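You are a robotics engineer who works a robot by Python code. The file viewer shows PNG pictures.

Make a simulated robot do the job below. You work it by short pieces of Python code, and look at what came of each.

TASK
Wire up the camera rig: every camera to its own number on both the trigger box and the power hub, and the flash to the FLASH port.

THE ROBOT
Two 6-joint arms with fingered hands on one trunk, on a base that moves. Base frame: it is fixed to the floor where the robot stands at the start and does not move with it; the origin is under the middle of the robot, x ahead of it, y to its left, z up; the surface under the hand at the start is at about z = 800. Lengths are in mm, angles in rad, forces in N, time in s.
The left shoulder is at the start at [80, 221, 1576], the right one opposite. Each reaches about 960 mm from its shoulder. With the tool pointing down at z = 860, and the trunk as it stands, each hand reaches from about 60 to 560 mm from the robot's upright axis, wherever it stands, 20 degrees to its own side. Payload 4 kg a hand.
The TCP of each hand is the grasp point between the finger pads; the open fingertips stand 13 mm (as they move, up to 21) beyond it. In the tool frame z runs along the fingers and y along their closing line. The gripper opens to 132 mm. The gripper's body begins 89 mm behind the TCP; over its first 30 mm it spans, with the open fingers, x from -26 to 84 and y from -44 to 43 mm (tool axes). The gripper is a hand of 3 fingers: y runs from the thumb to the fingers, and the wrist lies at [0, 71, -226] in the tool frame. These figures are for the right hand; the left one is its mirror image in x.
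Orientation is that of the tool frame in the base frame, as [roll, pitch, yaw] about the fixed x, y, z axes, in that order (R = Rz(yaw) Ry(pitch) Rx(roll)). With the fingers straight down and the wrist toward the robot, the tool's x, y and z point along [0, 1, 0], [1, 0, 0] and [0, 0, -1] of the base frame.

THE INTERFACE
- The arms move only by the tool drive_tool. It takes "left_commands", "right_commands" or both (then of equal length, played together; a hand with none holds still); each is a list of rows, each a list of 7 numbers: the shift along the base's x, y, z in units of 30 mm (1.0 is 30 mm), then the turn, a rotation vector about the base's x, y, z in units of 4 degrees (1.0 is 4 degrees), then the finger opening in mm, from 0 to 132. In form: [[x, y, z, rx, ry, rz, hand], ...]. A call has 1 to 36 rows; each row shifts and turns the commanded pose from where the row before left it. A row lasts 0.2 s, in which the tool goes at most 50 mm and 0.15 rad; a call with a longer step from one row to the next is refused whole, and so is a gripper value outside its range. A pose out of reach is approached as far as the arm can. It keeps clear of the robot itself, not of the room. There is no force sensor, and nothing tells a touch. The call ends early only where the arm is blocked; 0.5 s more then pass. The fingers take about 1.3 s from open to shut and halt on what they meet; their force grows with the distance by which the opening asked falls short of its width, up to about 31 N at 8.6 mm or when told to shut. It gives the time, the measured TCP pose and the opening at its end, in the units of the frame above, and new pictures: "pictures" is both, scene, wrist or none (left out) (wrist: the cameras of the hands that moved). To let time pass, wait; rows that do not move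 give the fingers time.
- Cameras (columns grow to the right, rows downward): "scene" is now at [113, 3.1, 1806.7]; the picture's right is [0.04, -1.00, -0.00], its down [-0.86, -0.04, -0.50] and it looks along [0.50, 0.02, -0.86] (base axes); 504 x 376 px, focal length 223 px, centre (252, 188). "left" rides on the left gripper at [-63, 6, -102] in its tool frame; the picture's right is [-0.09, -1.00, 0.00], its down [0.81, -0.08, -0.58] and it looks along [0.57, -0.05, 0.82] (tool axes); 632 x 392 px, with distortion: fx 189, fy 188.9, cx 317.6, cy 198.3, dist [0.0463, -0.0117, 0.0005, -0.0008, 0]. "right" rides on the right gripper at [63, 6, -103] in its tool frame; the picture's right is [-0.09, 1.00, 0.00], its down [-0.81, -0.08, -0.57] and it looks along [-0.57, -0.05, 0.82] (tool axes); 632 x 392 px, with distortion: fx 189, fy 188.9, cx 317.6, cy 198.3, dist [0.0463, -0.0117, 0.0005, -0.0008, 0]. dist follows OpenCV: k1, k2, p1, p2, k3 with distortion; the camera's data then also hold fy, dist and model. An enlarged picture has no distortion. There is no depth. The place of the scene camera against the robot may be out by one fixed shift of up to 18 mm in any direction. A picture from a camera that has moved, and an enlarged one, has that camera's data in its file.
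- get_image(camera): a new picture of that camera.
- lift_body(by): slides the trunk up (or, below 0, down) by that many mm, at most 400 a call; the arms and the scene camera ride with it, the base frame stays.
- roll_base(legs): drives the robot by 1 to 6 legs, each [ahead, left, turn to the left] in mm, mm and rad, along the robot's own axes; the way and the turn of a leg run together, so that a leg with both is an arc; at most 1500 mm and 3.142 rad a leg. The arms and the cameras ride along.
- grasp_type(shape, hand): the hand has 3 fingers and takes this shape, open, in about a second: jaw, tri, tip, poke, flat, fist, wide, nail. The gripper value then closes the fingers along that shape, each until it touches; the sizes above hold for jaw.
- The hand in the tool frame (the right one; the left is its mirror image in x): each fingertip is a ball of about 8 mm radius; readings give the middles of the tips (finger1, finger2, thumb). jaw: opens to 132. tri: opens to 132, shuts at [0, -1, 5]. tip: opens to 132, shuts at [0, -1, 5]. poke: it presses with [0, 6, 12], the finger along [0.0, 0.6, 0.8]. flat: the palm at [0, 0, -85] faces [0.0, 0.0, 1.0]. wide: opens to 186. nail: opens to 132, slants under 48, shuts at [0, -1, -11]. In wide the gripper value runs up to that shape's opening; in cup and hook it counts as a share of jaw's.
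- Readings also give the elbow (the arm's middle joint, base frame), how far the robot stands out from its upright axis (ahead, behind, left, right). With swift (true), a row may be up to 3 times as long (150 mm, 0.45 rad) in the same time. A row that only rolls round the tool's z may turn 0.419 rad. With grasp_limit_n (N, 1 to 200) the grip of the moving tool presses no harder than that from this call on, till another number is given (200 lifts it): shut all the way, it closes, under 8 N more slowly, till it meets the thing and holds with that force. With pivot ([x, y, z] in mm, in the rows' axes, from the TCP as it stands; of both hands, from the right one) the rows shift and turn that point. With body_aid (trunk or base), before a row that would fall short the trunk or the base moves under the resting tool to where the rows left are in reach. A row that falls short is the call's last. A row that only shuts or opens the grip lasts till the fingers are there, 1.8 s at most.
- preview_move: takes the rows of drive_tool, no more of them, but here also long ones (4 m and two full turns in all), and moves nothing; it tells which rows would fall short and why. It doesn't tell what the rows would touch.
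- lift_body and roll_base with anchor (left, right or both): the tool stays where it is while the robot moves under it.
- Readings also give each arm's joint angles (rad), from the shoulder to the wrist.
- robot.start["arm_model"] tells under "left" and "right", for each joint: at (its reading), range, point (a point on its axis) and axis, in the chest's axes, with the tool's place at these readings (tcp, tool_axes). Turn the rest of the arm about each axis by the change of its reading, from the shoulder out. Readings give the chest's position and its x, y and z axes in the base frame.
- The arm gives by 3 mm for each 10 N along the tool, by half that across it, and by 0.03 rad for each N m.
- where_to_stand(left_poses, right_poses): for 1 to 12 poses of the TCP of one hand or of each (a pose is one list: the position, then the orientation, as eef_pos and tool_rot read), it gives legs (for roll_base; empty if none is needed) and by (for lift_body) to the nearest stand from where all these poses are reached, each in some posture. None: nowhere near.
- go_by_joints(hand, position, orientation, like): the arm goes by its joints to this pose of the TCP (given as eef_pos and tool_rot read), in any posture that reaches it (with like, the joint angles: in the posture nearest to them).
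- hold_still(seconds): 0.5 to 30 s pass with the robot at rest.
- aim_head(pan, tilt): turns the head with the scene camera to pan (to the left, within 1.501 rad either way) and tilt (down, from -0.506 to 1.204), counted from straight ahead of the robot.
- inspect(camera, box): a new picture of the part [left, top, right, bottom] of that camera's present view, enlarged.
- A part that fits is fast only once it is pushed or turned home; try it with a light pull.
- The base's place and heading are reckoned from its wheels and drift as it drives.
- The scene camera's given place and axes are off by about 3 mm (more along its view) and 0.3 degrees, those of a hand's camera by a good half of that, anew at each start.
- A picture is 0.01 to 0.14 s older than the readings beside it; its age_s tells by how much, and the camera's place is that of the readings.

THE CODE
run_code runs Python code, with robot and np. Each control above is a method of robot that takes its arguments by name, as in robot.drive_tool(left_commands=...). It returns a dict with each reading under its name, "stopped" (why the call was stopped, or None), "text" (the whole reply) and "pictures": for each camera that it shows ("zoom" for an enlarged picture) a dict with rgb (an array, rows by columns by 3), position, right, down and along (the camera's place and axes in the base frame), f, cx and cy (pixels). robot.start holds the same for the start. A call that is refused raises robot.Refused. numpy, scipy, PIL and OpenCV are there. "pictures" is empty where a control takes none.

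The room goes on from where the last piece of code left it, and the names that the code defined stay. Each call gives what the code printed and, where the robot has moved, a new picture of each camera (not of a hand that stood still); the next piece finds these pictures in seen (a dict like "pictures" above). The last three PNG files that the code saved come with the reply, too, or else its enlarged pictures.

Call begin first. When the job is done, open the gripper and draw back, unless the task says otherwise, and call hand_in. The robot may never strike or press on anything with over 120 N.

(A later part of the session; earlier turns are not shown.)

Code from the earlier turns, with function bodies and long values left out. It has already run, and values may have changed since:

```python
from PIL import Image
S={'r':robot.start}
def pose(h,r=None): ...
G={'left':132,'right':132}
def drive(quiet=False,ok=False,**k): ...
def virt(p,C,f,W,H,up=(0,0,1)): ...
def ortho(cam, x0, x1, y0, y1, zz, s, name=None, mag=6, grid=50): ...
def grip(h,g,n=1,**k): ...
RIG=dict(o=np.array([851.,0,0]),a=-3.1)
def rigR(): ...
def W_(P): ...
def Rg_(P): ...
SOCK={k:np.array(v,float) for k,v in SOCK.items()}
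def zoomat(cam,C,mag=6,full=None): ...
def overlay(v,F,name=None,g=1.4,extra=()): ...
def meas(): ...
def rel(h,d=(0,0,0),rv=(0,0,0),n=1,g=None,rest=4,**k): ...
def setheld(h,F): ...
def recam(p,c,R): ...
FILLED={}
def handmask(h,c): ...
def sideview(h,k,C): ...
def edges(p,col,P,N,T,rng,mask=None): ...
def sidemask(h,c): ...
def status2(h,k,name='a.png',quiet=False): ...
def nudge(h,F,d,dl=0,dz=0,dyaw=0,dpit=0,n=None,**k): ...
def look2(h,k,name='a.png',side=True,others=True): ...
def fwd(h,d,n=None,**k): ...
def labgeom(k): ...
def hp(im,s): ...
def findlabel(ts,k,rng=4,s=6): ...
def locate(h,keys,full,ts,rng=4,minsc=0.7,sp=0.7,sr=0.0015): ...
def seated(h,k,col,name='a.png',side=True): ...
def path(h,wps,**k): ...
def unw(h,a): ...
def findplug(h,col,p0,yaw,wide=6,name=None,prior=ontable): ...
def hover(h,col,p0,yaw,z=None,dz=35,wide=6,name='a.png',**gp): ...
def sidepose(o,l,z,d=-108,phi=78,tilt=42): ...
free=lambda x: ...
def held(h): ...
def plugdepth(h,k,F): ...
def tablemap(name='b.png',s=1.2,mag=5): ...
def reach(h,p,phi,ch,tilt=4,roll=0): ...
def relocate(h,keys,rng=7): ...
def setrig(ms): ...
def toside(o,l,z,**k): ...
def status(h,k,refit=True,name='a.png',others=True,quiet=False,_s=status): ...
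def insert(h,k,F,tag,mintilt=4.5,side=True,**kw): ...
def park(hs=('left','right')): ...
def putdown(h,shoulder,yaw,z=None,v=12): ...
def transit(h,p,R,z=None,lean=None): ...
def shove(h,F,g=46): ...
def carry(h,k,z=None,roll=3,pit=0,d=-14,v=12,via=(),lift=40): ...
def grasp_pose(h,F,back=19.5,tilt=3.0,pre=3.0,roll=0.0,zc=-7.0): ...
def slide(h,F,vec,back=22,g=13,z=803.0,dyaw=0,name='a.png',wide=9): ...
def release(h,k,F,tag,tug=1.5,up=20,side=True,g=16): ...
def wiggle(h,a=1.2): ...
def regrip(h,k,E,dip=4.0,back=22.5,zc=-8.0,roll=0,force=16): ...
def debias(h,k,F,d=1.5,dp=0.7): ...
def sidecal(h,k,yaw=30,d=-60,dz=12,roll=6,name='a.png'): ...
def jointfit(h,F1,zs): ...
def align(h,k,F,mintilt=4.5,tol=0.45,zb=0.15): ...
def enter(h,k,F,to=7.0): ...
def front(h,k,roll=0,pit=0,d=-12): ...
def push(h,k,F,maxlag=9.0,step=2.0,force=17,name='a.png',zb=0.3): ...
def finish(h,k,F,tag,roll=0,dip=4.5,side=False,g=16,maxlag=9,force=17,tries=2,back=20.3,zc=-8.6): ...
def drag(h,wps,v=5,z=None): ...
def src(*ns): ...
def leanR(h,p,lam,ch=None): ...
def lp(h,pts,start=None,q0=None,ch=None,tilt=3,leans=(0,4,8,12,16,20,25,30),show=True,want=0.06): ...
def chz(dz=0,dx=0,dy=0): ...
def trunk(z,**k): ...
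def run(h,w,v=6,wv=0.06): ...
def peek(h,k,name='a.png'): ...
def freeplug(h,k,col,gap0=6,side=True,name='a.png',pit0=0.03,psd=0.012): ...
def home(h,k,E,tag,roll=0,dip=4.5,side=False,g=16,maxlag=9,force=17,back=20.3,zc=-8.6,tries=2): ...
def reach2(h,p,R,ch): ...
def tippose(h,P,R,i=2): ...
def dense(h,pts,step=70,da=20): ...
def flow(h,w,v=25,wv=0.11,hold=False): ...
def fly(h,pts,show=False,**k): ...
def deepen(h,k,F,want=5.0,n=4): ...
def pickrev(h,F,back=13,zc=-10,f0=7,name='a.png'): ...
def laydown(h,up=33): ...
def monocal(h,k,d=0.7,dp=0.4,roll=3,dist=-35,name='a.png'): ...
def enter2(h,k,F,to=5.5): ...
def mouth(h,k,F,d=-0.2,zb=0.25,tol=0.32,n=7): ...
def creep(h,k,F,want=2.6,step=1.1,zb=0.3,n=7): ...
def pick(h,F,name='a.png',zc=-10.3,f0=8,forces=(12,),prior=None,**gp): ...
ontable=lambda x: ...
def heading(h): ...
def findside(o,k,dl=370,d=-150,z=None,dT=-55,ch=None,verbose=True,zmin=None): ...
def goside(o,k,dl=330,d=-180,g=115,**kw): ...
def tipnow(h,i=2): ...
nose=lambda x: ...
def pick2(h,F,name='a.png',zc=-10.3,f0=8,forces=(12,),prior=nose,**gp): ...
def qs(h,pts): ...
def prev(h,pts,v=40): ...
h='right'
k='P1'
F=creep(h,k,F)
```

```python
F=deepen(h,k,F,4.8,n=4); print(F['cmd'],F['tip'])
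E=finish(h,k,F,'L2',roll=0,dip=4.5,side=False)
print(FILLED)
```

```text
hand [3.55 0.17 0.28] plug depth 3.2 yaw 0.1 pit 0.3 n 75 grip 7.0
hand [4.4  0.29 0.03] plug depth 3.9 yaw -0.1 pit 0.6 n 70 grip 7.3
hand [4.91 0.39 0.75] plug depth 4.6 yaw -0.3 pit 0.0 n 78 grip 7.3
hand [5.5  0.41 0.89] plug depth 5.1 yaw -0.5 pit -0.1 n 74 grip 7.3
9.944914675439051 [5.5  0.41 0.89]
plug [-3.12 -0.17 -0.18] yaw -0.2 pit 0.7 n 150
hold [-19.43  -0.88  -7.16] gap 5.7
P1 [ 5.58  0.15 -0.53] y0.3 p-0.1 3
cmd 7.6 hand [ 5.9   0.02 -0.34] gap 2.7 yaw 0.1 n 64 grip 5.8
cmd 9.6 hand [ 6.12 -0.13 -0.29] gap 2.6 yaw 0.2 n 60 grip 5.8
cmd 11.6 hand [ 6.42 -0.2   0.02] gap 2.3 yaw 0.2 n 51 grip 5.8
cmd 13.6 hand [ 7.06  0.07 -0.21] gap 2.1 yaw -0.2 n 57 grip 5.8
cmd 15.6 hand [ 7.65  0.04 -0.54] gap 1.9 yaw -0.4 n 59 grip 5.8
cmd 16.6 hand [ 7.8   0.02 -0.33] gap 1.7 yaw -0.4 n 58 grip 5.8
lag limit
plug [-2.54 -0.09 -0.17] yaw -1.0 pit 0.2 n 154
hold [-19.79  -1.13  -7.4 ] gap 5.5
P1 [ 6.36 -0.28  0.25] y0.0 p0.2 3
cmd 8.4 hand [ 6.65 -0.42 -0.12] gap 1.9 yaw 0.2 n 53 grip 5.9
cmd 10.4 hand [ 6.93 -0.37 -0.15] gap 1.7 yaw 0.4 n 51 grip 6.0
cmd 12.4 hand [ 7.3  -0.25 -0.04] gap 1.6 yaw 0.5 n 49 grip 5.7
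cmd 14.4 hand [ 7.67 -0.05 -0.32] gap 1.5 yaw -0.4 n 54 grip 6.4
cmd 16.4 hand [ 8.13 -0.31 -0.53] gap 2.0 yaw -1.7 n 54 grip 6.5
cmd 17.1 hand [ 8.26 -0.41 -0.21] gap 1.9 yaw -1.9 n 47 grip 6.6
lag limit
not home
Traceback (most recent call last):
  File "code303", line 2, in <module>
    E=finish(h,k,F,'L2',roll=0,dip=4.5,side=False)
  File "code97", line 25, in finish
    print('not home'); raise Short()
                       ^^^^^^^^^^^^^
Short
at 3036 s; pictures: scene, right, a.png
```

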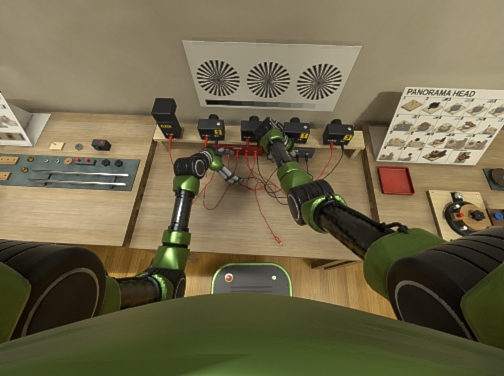

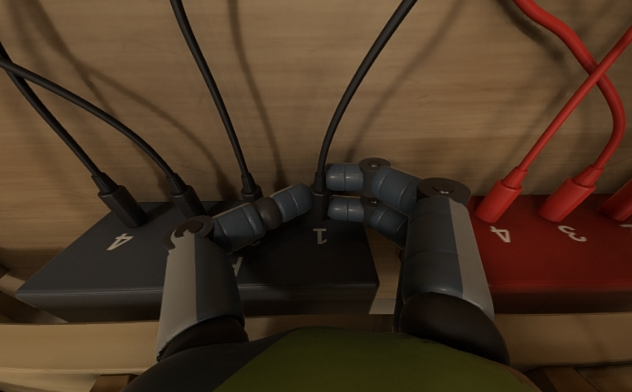

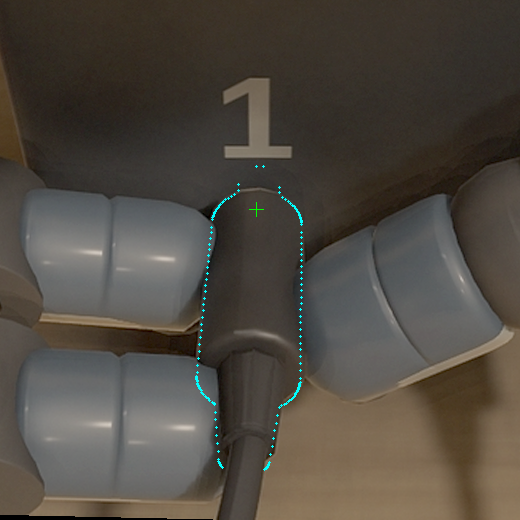

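```python
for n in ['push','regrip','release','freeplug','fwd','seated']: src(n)
print(pose(h)[0],Rg_(pose(h)[0]),S['r']['right_finger_gap'],S['r']['right_fingertips'],S['r']['right_joint angles'])
C=W_(SOCK[k]+[-15,0,15]); z=zoomat('left',C,4); v=virt(z,C,800*np.linalg.norm(C-z['position'])/130,800,600); Image.fromarray(v['rgb']).save('a.png')
C=W_(SOCK[k]+[-15,0,90]); z=zoomat('left',C,2); v=virt(z,C,800*np.linalg.norm(C-z['position'])/260,800,700); Image.fromarray(v['rgb']).save('b.png')
```

```text
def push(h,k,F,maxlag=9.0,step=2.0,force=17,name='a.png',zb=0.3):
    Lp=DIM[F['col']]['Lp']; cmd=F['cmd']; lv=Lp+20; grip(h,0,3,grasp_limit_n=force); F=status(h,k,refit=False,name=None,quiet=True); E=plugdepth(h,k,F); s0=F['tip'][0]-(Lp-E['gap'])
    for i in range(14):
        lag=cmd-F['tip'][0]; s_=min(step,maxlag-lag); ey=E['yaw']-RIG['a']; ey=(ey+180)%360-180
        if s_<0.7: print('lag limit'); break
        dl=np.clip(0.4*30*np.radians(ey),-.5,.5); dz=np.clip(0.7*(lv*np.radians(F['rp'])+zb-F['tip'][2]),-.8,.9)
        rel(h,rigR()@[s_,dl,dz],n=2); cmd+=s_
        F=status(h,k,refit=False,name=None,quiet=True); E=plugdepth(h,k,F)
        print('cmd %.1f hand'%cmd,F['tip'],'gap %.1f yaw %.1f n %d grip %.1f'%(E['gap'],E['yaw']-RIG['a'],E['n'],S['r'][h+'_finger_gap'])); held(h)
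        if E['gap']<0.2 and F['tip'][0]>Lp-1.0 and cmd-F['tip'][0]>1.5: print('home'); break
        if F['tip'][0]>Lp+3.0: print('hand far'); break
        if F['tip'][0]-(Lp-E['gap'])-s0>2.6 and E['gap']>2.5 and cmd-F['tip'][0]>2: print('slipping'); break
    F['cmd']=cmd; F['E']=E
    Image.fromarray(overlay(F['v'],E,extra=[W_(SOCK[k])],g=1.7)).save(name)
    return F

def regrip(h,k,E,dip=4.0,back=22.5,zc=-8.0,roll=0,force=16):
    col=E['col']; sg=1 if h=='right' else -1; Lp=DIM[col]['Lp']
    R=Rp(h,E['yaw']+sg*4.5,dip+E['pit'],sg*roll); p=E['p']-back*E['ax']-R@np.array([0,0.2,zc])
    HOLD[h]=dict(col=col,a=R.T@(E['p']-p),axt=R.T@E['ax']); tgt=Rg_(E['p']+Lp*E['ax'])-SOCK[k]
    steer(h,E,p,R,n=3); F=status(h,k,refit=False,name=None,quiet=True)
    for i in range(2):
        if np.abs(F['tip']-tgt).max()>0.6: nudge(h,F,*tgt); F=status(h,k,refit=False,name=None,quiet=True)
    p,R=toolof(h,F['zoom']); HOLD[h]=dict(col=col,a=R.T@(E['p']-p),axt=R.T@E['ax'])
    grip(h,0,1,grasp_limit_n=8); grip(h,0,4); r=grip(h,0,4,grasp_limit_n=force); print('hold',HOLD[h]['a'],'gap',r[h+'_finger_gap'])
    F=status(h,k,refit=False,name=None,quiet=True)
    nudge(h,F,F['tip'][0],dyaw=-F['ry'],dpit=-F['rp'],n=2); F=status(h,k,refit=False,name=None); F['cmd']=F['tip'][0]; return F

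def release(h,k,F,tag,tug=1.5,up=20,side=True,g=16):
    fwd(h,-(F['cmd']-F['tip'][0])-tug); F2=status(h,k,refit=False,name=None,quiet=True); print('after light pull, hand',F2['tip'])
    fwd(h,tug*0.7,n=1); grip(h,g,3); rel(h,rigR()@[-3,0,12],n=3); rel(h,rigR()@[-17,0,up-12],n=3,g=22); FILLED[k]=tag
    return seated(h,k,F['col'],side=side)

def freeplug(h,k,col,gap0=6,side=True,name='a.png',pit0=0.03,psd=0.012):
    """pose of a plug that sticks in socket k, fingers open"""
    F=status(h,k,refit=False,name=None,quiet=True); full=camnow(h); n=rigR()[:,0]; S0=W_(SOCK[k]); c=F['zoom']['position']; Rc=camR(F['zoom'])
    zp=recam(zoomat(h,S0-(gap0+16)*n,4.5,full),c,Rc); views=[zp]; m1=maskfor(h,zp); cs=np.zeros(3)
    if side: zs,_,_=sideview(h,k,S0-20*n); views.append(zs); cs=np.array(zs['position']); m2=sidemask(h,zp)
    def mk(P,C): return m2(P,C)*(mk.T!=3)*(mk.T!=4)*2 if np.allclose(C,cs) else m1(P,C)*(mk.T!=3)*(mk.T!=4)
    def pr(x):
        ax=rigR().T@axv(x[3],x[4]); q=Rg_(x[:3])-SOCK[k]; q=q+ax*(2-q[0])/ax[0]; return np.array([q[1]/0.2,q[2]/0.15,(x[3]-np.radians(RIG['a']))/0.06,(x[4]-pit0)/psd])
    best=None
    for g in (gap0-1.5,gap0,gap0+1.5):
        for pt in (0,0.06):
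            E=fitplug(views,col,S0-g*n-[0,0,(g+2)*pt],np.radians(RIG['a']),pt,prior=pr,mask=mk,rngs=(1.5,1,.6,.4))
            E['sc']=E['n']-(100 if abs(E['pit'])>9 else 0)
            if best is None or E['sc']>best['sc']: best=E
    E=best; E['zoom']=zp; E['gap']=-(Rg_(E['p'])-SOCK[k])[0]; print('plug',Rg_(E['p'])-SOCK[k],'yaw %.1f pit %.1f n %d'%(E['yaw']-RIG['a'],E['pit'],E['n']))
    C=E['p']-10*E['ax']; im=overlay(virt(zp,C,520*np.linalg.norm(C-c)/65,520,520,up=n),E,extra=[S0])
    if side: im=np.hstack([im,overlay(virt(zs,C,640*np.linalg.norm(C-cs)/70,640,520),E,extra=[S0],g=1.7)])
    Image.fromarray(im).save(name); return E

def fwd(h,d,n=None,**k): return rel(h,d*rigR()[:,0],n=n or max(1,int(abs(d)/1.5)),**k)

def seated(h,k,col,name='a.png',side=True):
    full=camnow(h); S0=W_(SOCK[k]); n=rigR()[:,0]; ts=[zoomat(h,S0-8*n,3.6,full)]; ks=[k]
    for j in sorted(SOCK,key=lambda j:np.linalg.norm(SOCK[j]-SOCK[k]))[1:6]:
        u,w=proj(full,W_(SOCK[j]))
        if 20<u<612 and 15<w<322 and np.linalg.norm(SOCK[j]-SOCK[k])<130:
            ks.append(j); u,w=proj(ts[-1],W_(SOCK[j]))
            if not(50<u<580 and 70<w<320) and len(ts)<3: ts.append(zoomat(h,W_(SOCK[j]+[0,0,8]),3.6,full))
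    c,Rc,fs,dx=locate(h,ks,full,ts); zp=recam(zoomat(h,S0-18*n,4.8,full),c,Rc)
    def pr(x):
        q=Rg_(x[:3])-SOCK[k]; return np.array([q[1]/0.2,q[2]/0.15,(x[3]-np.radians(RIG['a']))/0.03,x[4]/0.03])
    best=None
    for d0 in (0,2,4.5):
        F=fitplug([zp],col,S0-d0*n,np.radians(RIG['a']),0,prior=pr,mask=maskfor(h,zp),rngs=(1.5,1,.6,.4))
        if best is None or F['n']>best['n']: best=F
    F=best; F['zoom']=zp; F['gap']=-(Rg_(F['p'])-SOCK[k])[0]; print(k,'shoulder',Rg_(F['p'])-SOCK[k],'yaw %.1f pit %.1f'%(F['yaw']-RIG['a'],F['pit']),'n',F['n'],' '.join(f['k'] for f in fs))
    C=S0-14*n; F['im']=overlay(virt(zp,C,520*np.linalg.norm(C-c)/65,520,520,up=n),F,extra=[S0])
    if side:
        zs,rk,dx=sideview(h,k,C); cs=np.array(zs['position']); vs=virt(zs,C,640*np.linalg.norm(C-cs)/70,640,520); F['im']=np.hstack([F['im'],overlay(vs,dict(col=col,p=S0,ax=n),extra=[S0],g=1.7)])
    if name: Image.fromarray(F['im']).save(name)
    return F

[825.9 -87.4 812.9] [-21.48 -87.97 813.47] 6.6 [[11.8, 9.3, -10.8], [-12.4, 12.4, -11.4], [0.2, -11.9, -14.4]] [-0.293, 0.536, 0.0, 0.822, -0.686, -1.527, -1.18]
at 3036 s; pictures: a.png, b.png
```

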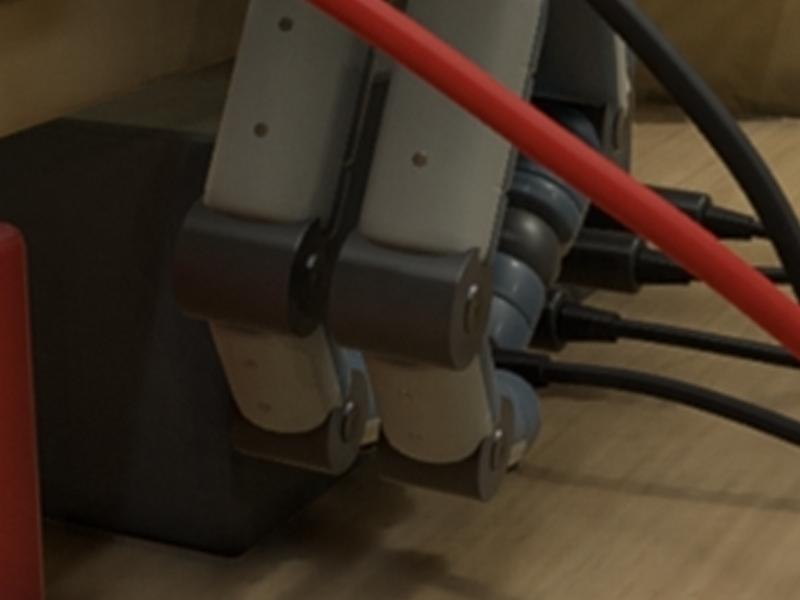

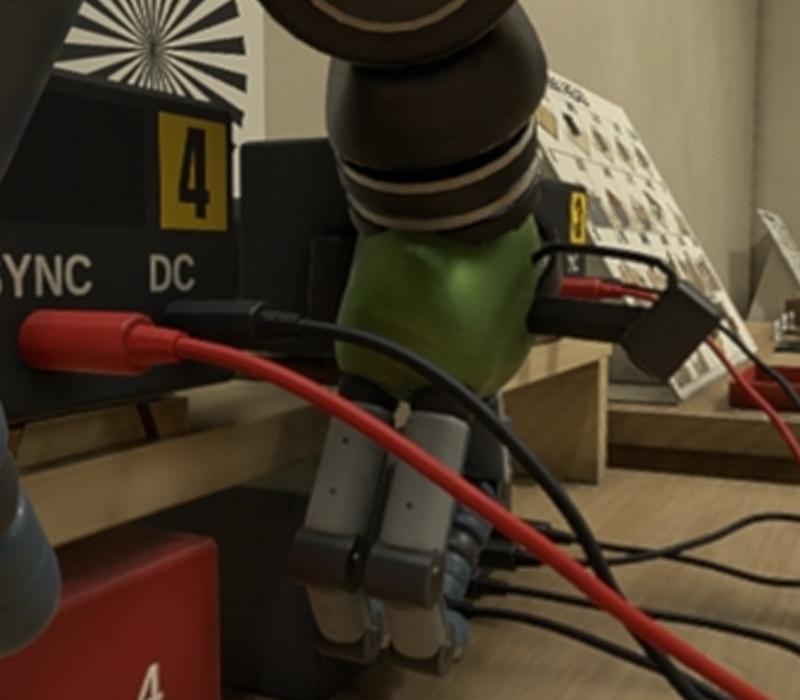

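```python
F=S['F']; fwd(h,-max(0,F['cmd']-F['tip'][0]-1.0),n=2); grip(h,16,3); rel(h,rigR()@[-2.5,0,1.0])
E=freeplug(h,k,'black',2.0,side=False,name='b.png'); print(E['gap'])
assert E['n']>90
F=regrip(h,k,E,dip=4.5,back=23,zc=-8.0,force=14); Image.fromarray(F['im']).save('c.png') if 'im' in F else None
F=push(h,k,F,maxlag=9,force=17); S['F']=F
```

```text
plug [-2.7  -0.11 -0.06] yaw -0.8 pit -0.2 n 159
2.698685715540506
hold [-22.42  -1.22  -6.44] gap 6.9
P1 [ 6.27 -0.39  0.14] y0.1 p-0.3 3
cmd 8.3 hand [ 6.64 -0.32 -0.18] gap 2.7 yaw 0.3 n 44 grip 6.3
cmd 10.3 hand [ 6.8  -0.21 -0.56] gap 2.8 yaw 0.2 n 51 grip 6.4
cmd 12.3 hand [ 7.47 -0.18 -0.92] gap 2.6 yaw 0.3 n 60 grip 6.4
cmd 14.3 hand [ 8.27 -0.15 -0.74] gap 2.0 yaw 0.3 n 59 grip 6.4
cmd 16.3 hand [ 9.09 -0.11 -0.55] gap 1.7 yaw 0.6 n 53 grip 6.4
cmd 18.1 hand [10.27  0.01 -0.75] gap 1.7 yaw 0.2 n 60 grip 6.4
cmd 19.3 hand [11.68  0.07 -0.72] gap 0.4 yaw 0.2 n 65 grip 6.4
cmd 20.7 hand [12.2   0.14 -0.37] gap 0.3 yaw -0.1 n 64 grip 6.4
hand far
at 3058 s; pictures: scene, b.png, c.png, a.png
```

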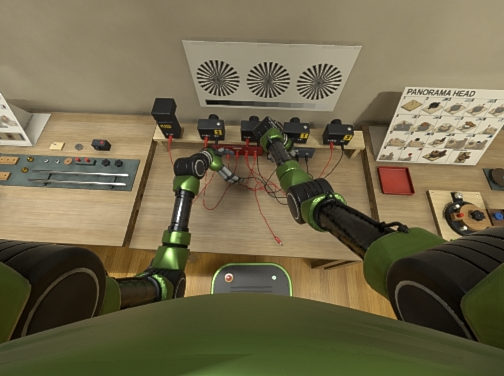

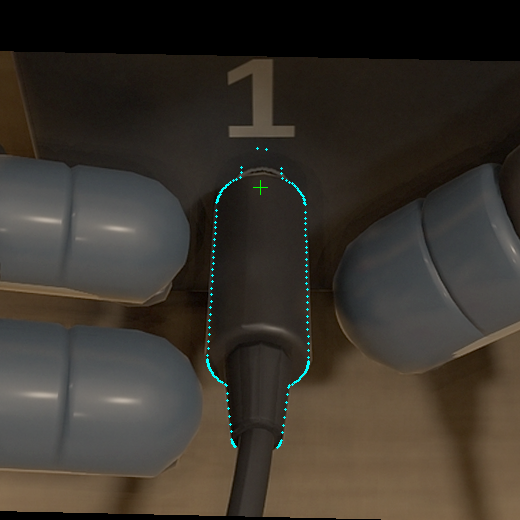

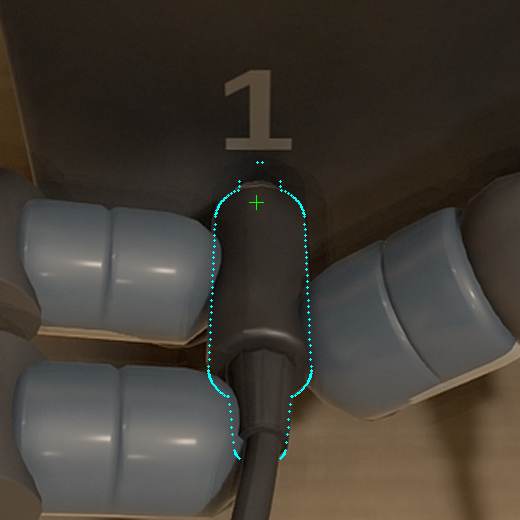

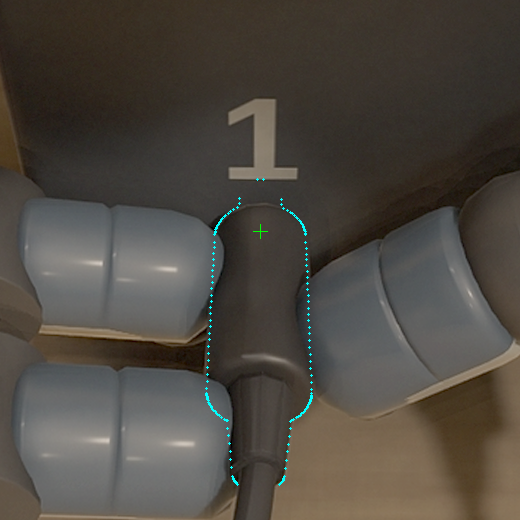

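```python
E=release(h,k,F,'L2',side=False)
rel(h,rigR()@[-25,0,20],n=3)
C=W_(SOCK[k]+[-15,-20,0]); z=zoomat('left',C,6); v=virt(z,C,1100*np.linalg.norm(C-z['position'])/80,1100,700); Image.fromarray(np.clip(v['rgb']*1.5,0,255).astype(np.uint8)).save('b.png')
z=zoomat('right',W_(SOCK[k]+[-15,-40,0]),2.2); Image.fromarray(np.clip(z['rgb']*1.6,0,255).astype(np.uint8)).resize((1264,780),Image.LANCZOS).save('c.png')
```

```text
after light pull, hand [10.76  0.7   1.16]
P1 shoulder [-1.31 -0.05 -0.12] yaw -1.1 pit -2.0 n 154 p1 p2
at 3067 s; pictures: scene, right, a.png, b.png, c.png
```

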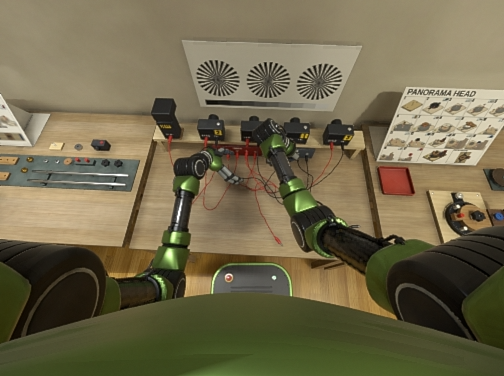

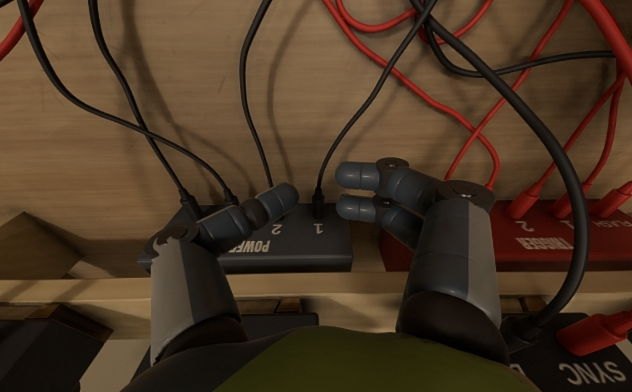

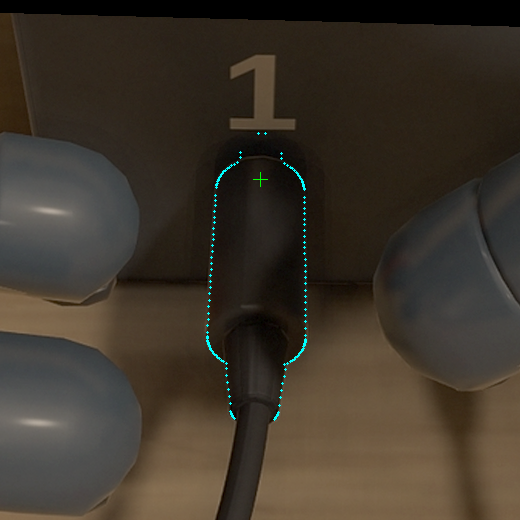

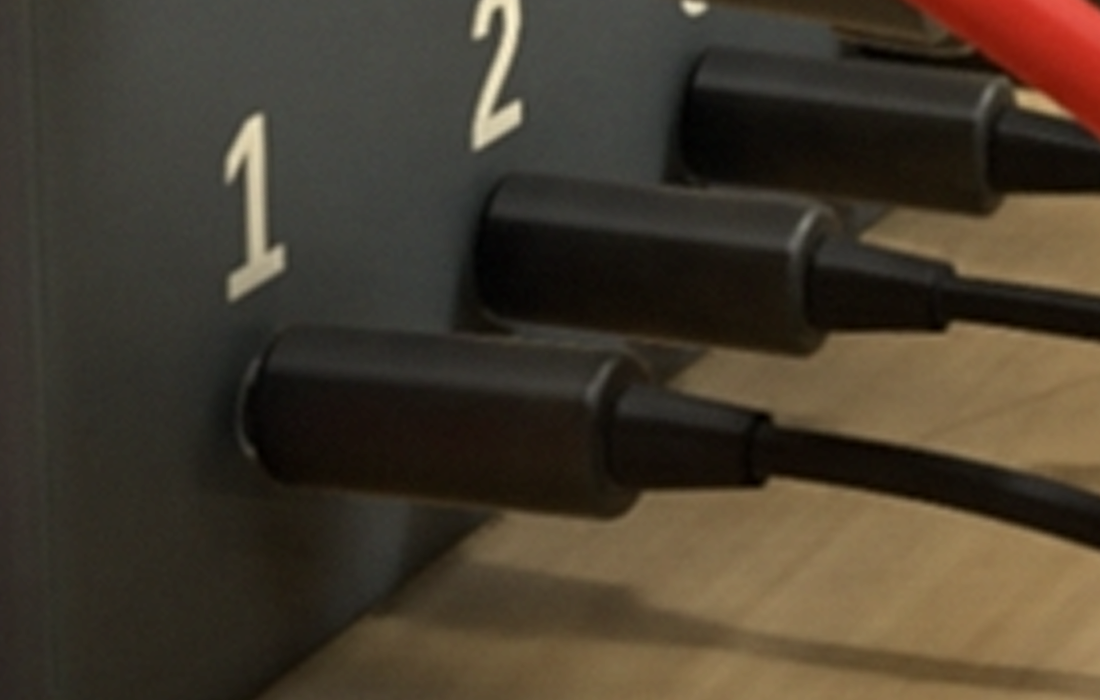

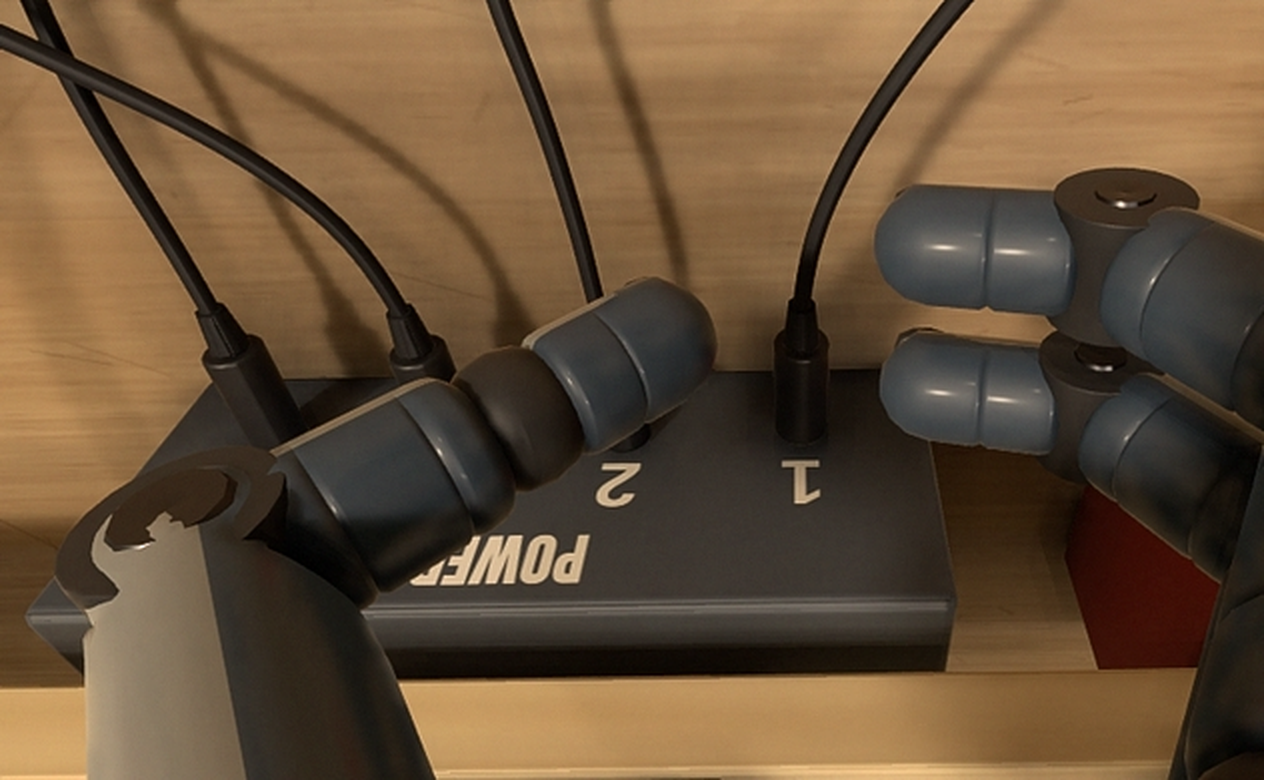

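```python
FILLED.pop('P1')
rel(h,rigR()@[25,0,-20],n=3); rel(h,rigR()@[13,0,-8],n=3,g=16); rel(h,rigR()@[1,0,-12],n=3)
E=freeplug(h,k,'black',1.5,side=False,name='b.png'); print(E['gap']); assert E['n']>90
F=regrip(h,k,E,dip=4.5,back=24,zc=-8.6,force=20)
F=push(h,k,F,maxlag=11.5,force=26); S['F']=F
```

```text
plug [-0.77 -0.11 -0.14] yaw -1.1 pit 0.2 n 145
0.7665926997951881
hold [-24.33  -1.83  -7.05] gap 6.1
P1 [ 8.45 -0.37 -0.5 ] y-0.0 p-0.0 3
cmd 10.5 hand [ 8.64 -0.61 -0.64] gap 0.8 yaw -0.4 n 49 grip 6.0
cmd 12.5 hand [ 8.9  -0.9  -0.26] gap 0.7 yaw -0.1 n 51 grip 6.0
cmd 14.5 hand [ 9.26 -1.1  -0.36] gap 0.5 yaw -0.0 n 43 grip 6.0
cmd 16.5 hand [ 9.4  -0.89 -0.56] gap 0.5 yaw -0.5 n 44 grip 6.0
cmd 18.5 hand [ 9.84 -1.44 -0.24] gap 0.3 yaw -0.1 n 39 grip 6.0
cmd 20.5 hand [11.34 -1.85 -0.97] gap -1.0 yaw 1.0 n 33 grip 6.0
home
at 3086 s; pictures: scene, right, b.png, a.png
```

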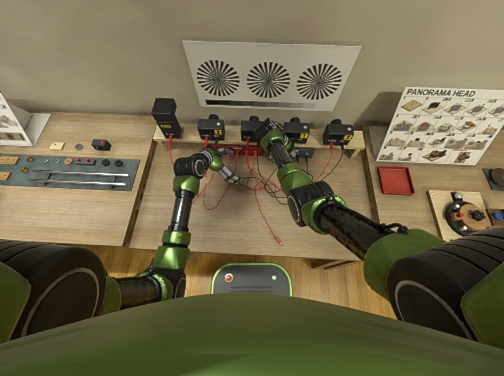

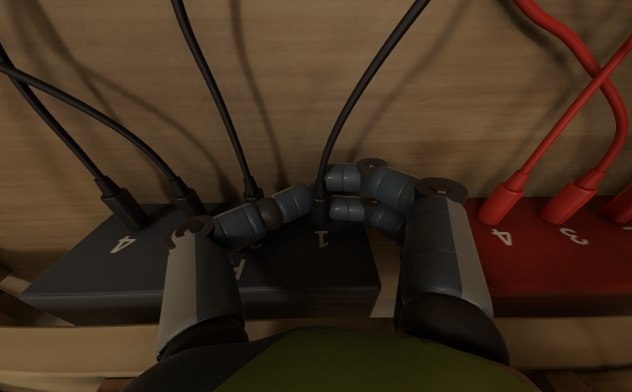

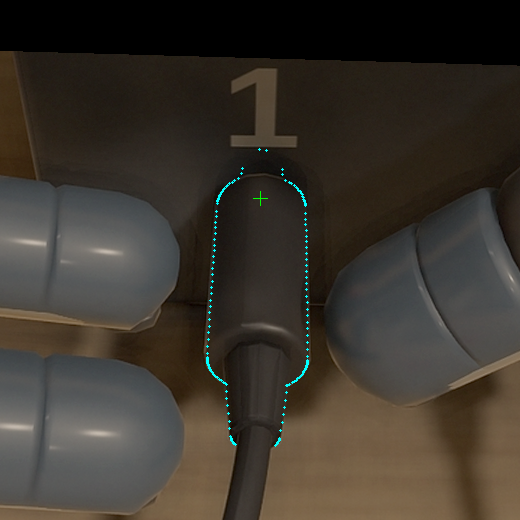

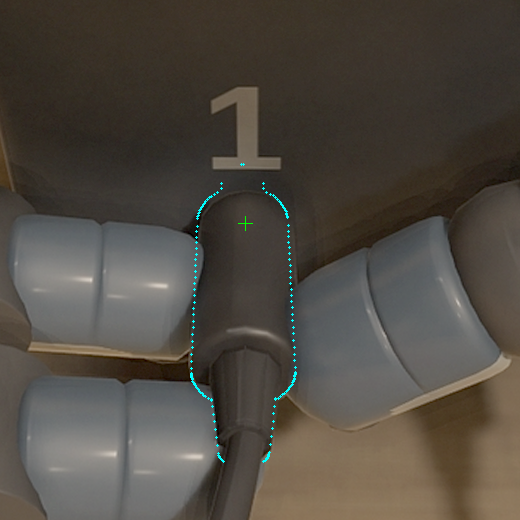

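```python
grip(h,0,2,grasp_limit_n=17)
E=release(h,k,F,'L2',side=False)
rel(h,rigR()@[-25,0,20],n=3)
C=W_(SOCK[k]+[-15,-20,0]); z=zoomat('left',C,6); v=virt(z,C,1100*np.linalg.norm(C-z['position'])/80,1100,700); Image.fromarray(np.clip(v['rgb']*1.5,0,255).astype(np.uint8)).save('b.png')
```

```text
after light pull, hand [11.23 -1.42  0.45]
P1 shoulder [-0.95 -0.19 -0.15] yaw 0.4 pit -1.9 n 154 p1 p2
at 3097 s; pictures: scene, right, a.png, b.png
```

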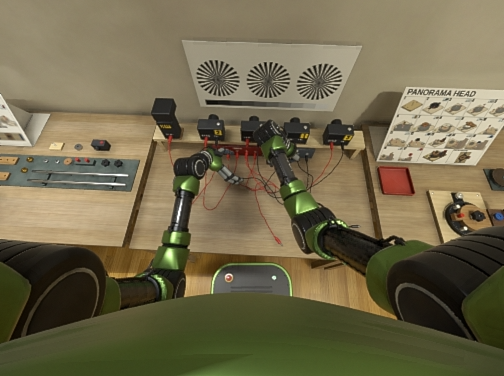

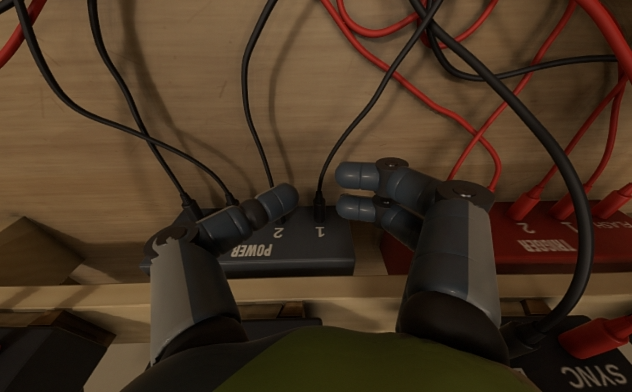

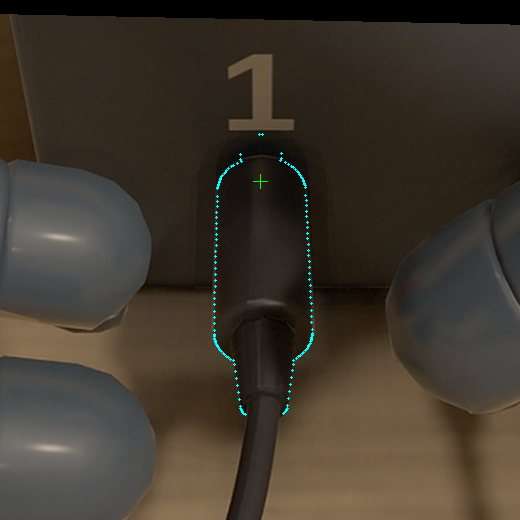

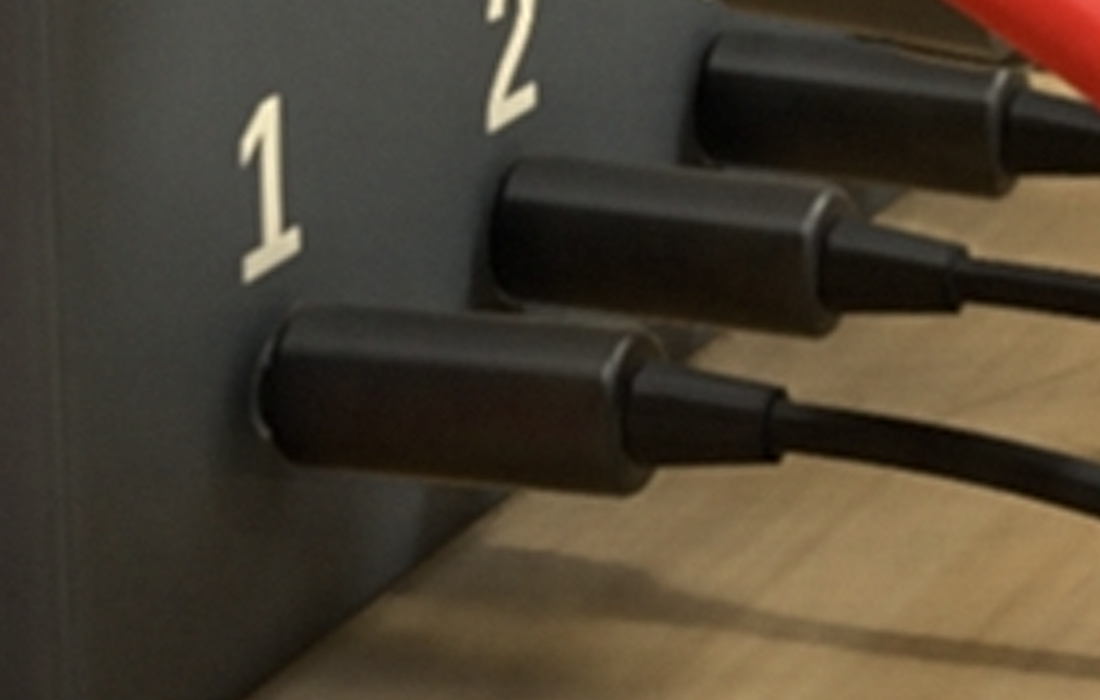

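```python
FILLED.pop('P1')
rel(h,rigR()@[25,0,-20],n=3); rel(h,rigR()@[13,1.2,-8],n=3,g=16); rel(h,rigR()@[1,0,-12],n=3)
E=freeplug(h,k,'black',1.0,side=False,name='b.png'); print(E['gap']); assert E['n']>90
F=regrip(h,k,E,dip=4.5,back=22.5,zc=-7.5,force=18)
def look(h,k,tag=''):
    F=status(h,k,refit=False,name=None,quiet=True); E=plugdepth(h,k,F); F['E']=E
    print(tag,'hand',F['tip'],'ry %.1f rp %.1f'%(F['ry'],F['rp']),'gap %.1f yaw %.1f pit %.1f n %d grip %.1f'%(E['gap'],E['yaw']-RIG['a'],E['pit'],E['n'],S['r'][h+'_finger_gap']))
    F['ov']=overlay(F['v'],E,extra=[W_(SOCK[k])],g=1.7); return F
def wiggle(h,a=1.2,b=1.2):
    rows=[]
    for d in ([0,a,0],[0,-2*a,0],[0,a,0],[0,0,b],[0,0,-2*b],[0,0,b]):
        rows+=[[*(float(x) for x in rigR()@np.array(d,float)/30),0,0,0,float(G[h])],[0,0,0,0,0,0,float(G[h])]]
    drive(quiet=True,**{h+'_commands':rows+[[0,0,0,0,0,0,float(G[h])]]*3})
F=look(h,k,'start'); cmd=F['tip'][0]; ims=[F['ov']]
grip(h,0,3,grasp_limit_n=22)
fwd(h,4); cmd+=4; F=look(h,k,'cmd %.1f'%cmd)
fwd(h,3.5); cmd+=3.5; F=look(h,k,'cmd %.1f'%cmd); ims.append(F['ov'])
wiggle(h); F=look(h,k,'wiggled'); ims.append(F['ov']); F['cmd']=cmd
Image.fromarray(np.hstack(ims)).save('a.png')
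```

```text
plug [-0.38 -0.15 -0.13] yaw 0.6 pit 0.1 n 136
0.3780776677675136
hold [-22.4   -1.61  -5.9 ] gap 6.8
P1 [ 8.79 -0.28 -0.1 ] y0.1 p0.1 3
start hand [ 8.79 -0.28 -0.1 ] ry 0.1 rp 0.1 gap 0.7 yaw -0.2 pit -1.2 n 54 grip 6.8
cmd 12.8 hand [ 9.52 -0.33 -0.4 ] ry 0.1 rp 0.2 gap 0.5 yaw -0.6 pit -1.2 n 57 grip 7.1
cmd 16.3 hand [11.68 -0.41 -0.78] ry 0.1 rp 0.2 gap -1.5 yaw -0.5 pit -0.8 n 71 grip 6.8
wiggled hand [11.74 -0.39 -1.25] ry 0.1 rp 0.1 gap -1.4 yaw -0.3 pit -0.5 n 68 grip 6.9
at 3114 s; pictures: scene, right, b.png, a.png
```

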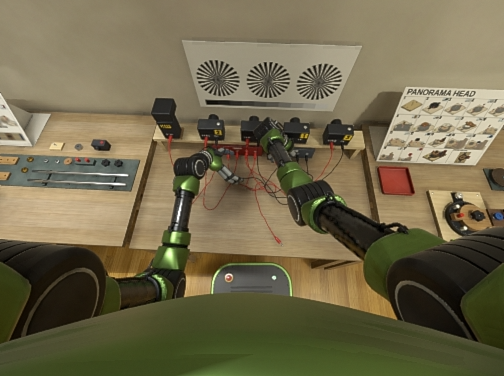

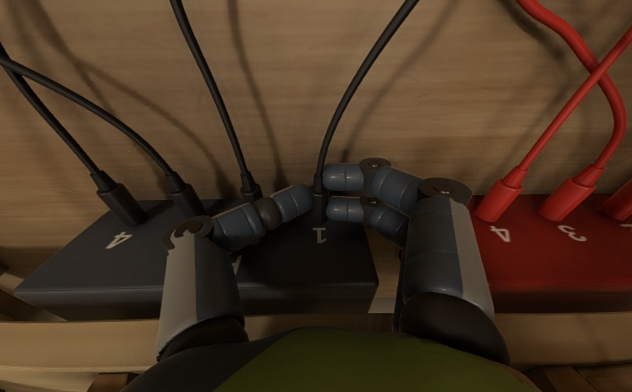

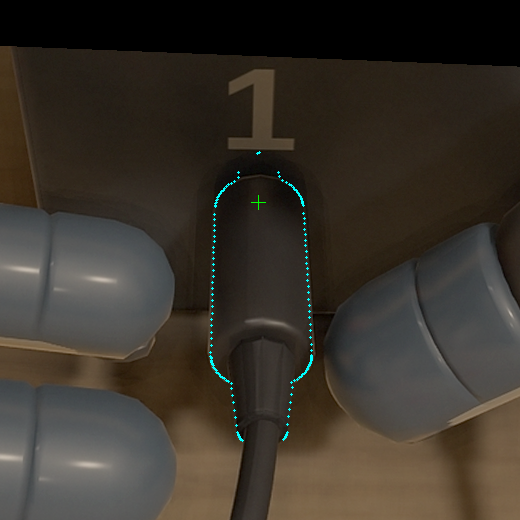

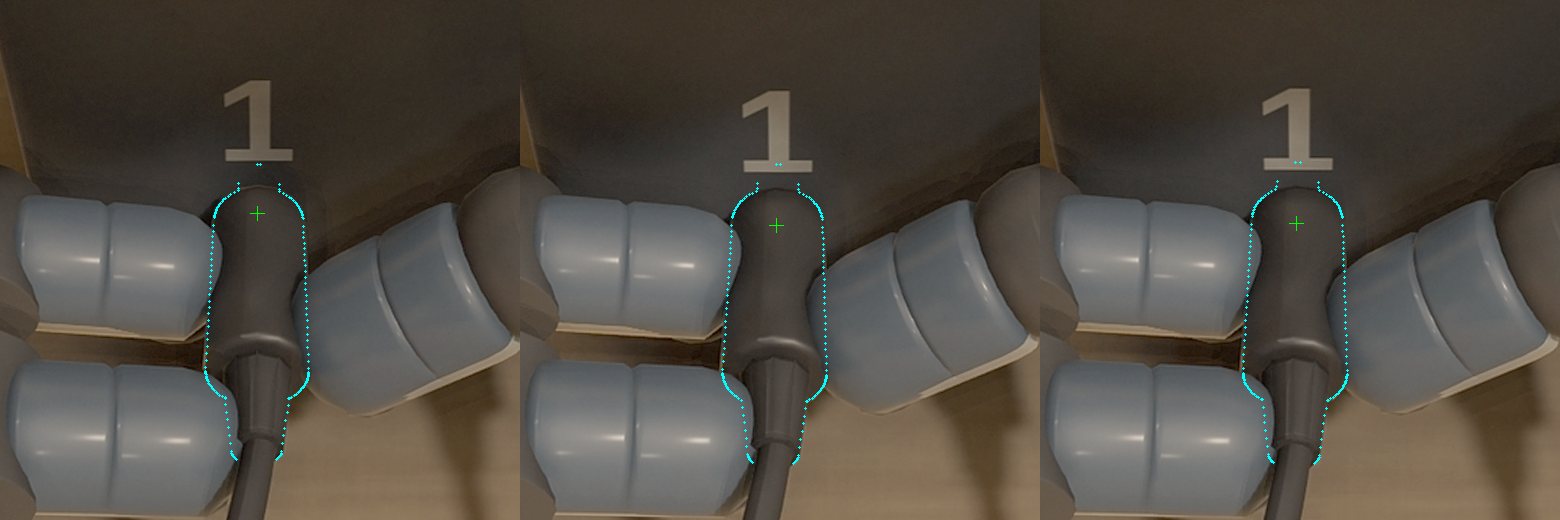

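```python
grip(h,0,2,grasp_limit_n=17)
E=release(h,k,F,'L2',side=False)
rel(h,rigR()@[-25,0,20],n=3)
C=W_(SOCK[k]+[-15,-20,0]); z=zoomat('left',C,6); v=virt(z,C,1100*np.linalg.norm(C-z['position'])/80,1100,700); Image.fromarray(np.clip(v['rgb']*1.5,0,255).astype(np.uint8)).save('b.png')
```

```text
after light pull, hand [10.86 -0.32 -0.24]
P1 shoulder [ 0.99 -0.15 -0.13] yaw 0.1 pit -1.6 n 144 p1 p2
at 3124 s; pictures: scene, right, a.png, b.png
```

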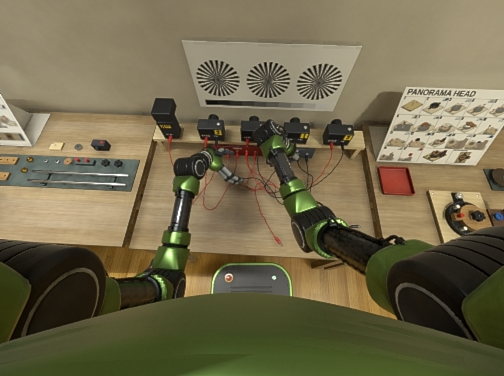

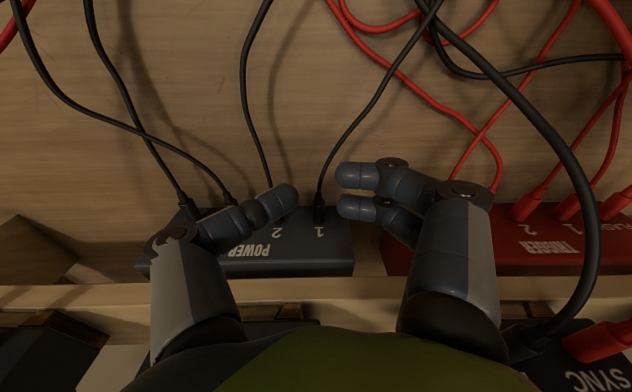

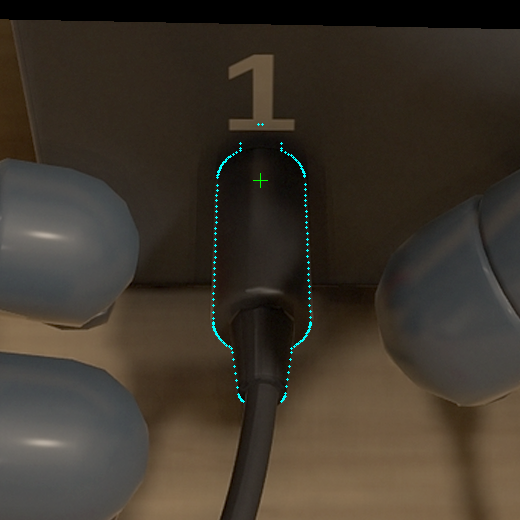

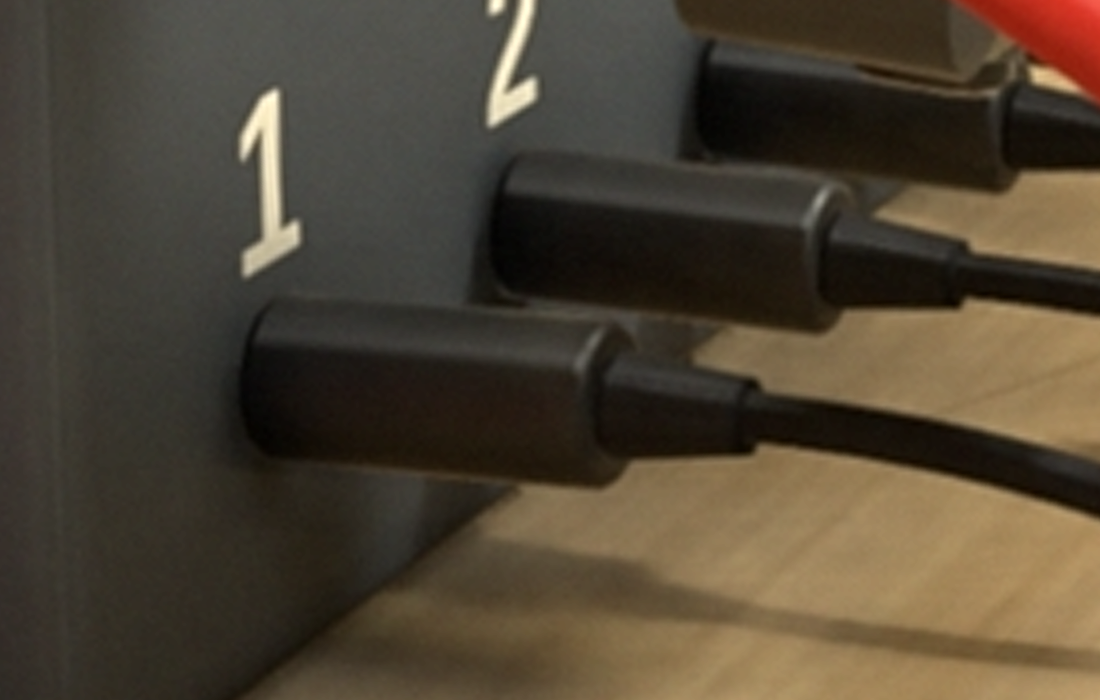

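```python
p,R=pose('left'); path('left',[(p+rigR()@[-45,0,25],R)]); grip('left',22,5)
rel('right',[-20,-10,15],n=2)
trunk(1490,anchor='both')
park(['left']); park(['right']); grip('right',22,2)
trunk(1570)
M=tablemap('b.png',1.45,mag=6)
M2=ortho('scene',560,800,-230,120,804,3.6,'c.png',mag=6)
```

```text
chest [203.9, 46.9, 1489.9]
chest [206.7, 47.5, 1568.8]
at 3146 s; pictures: scene, right, left, b.png, c.png
```

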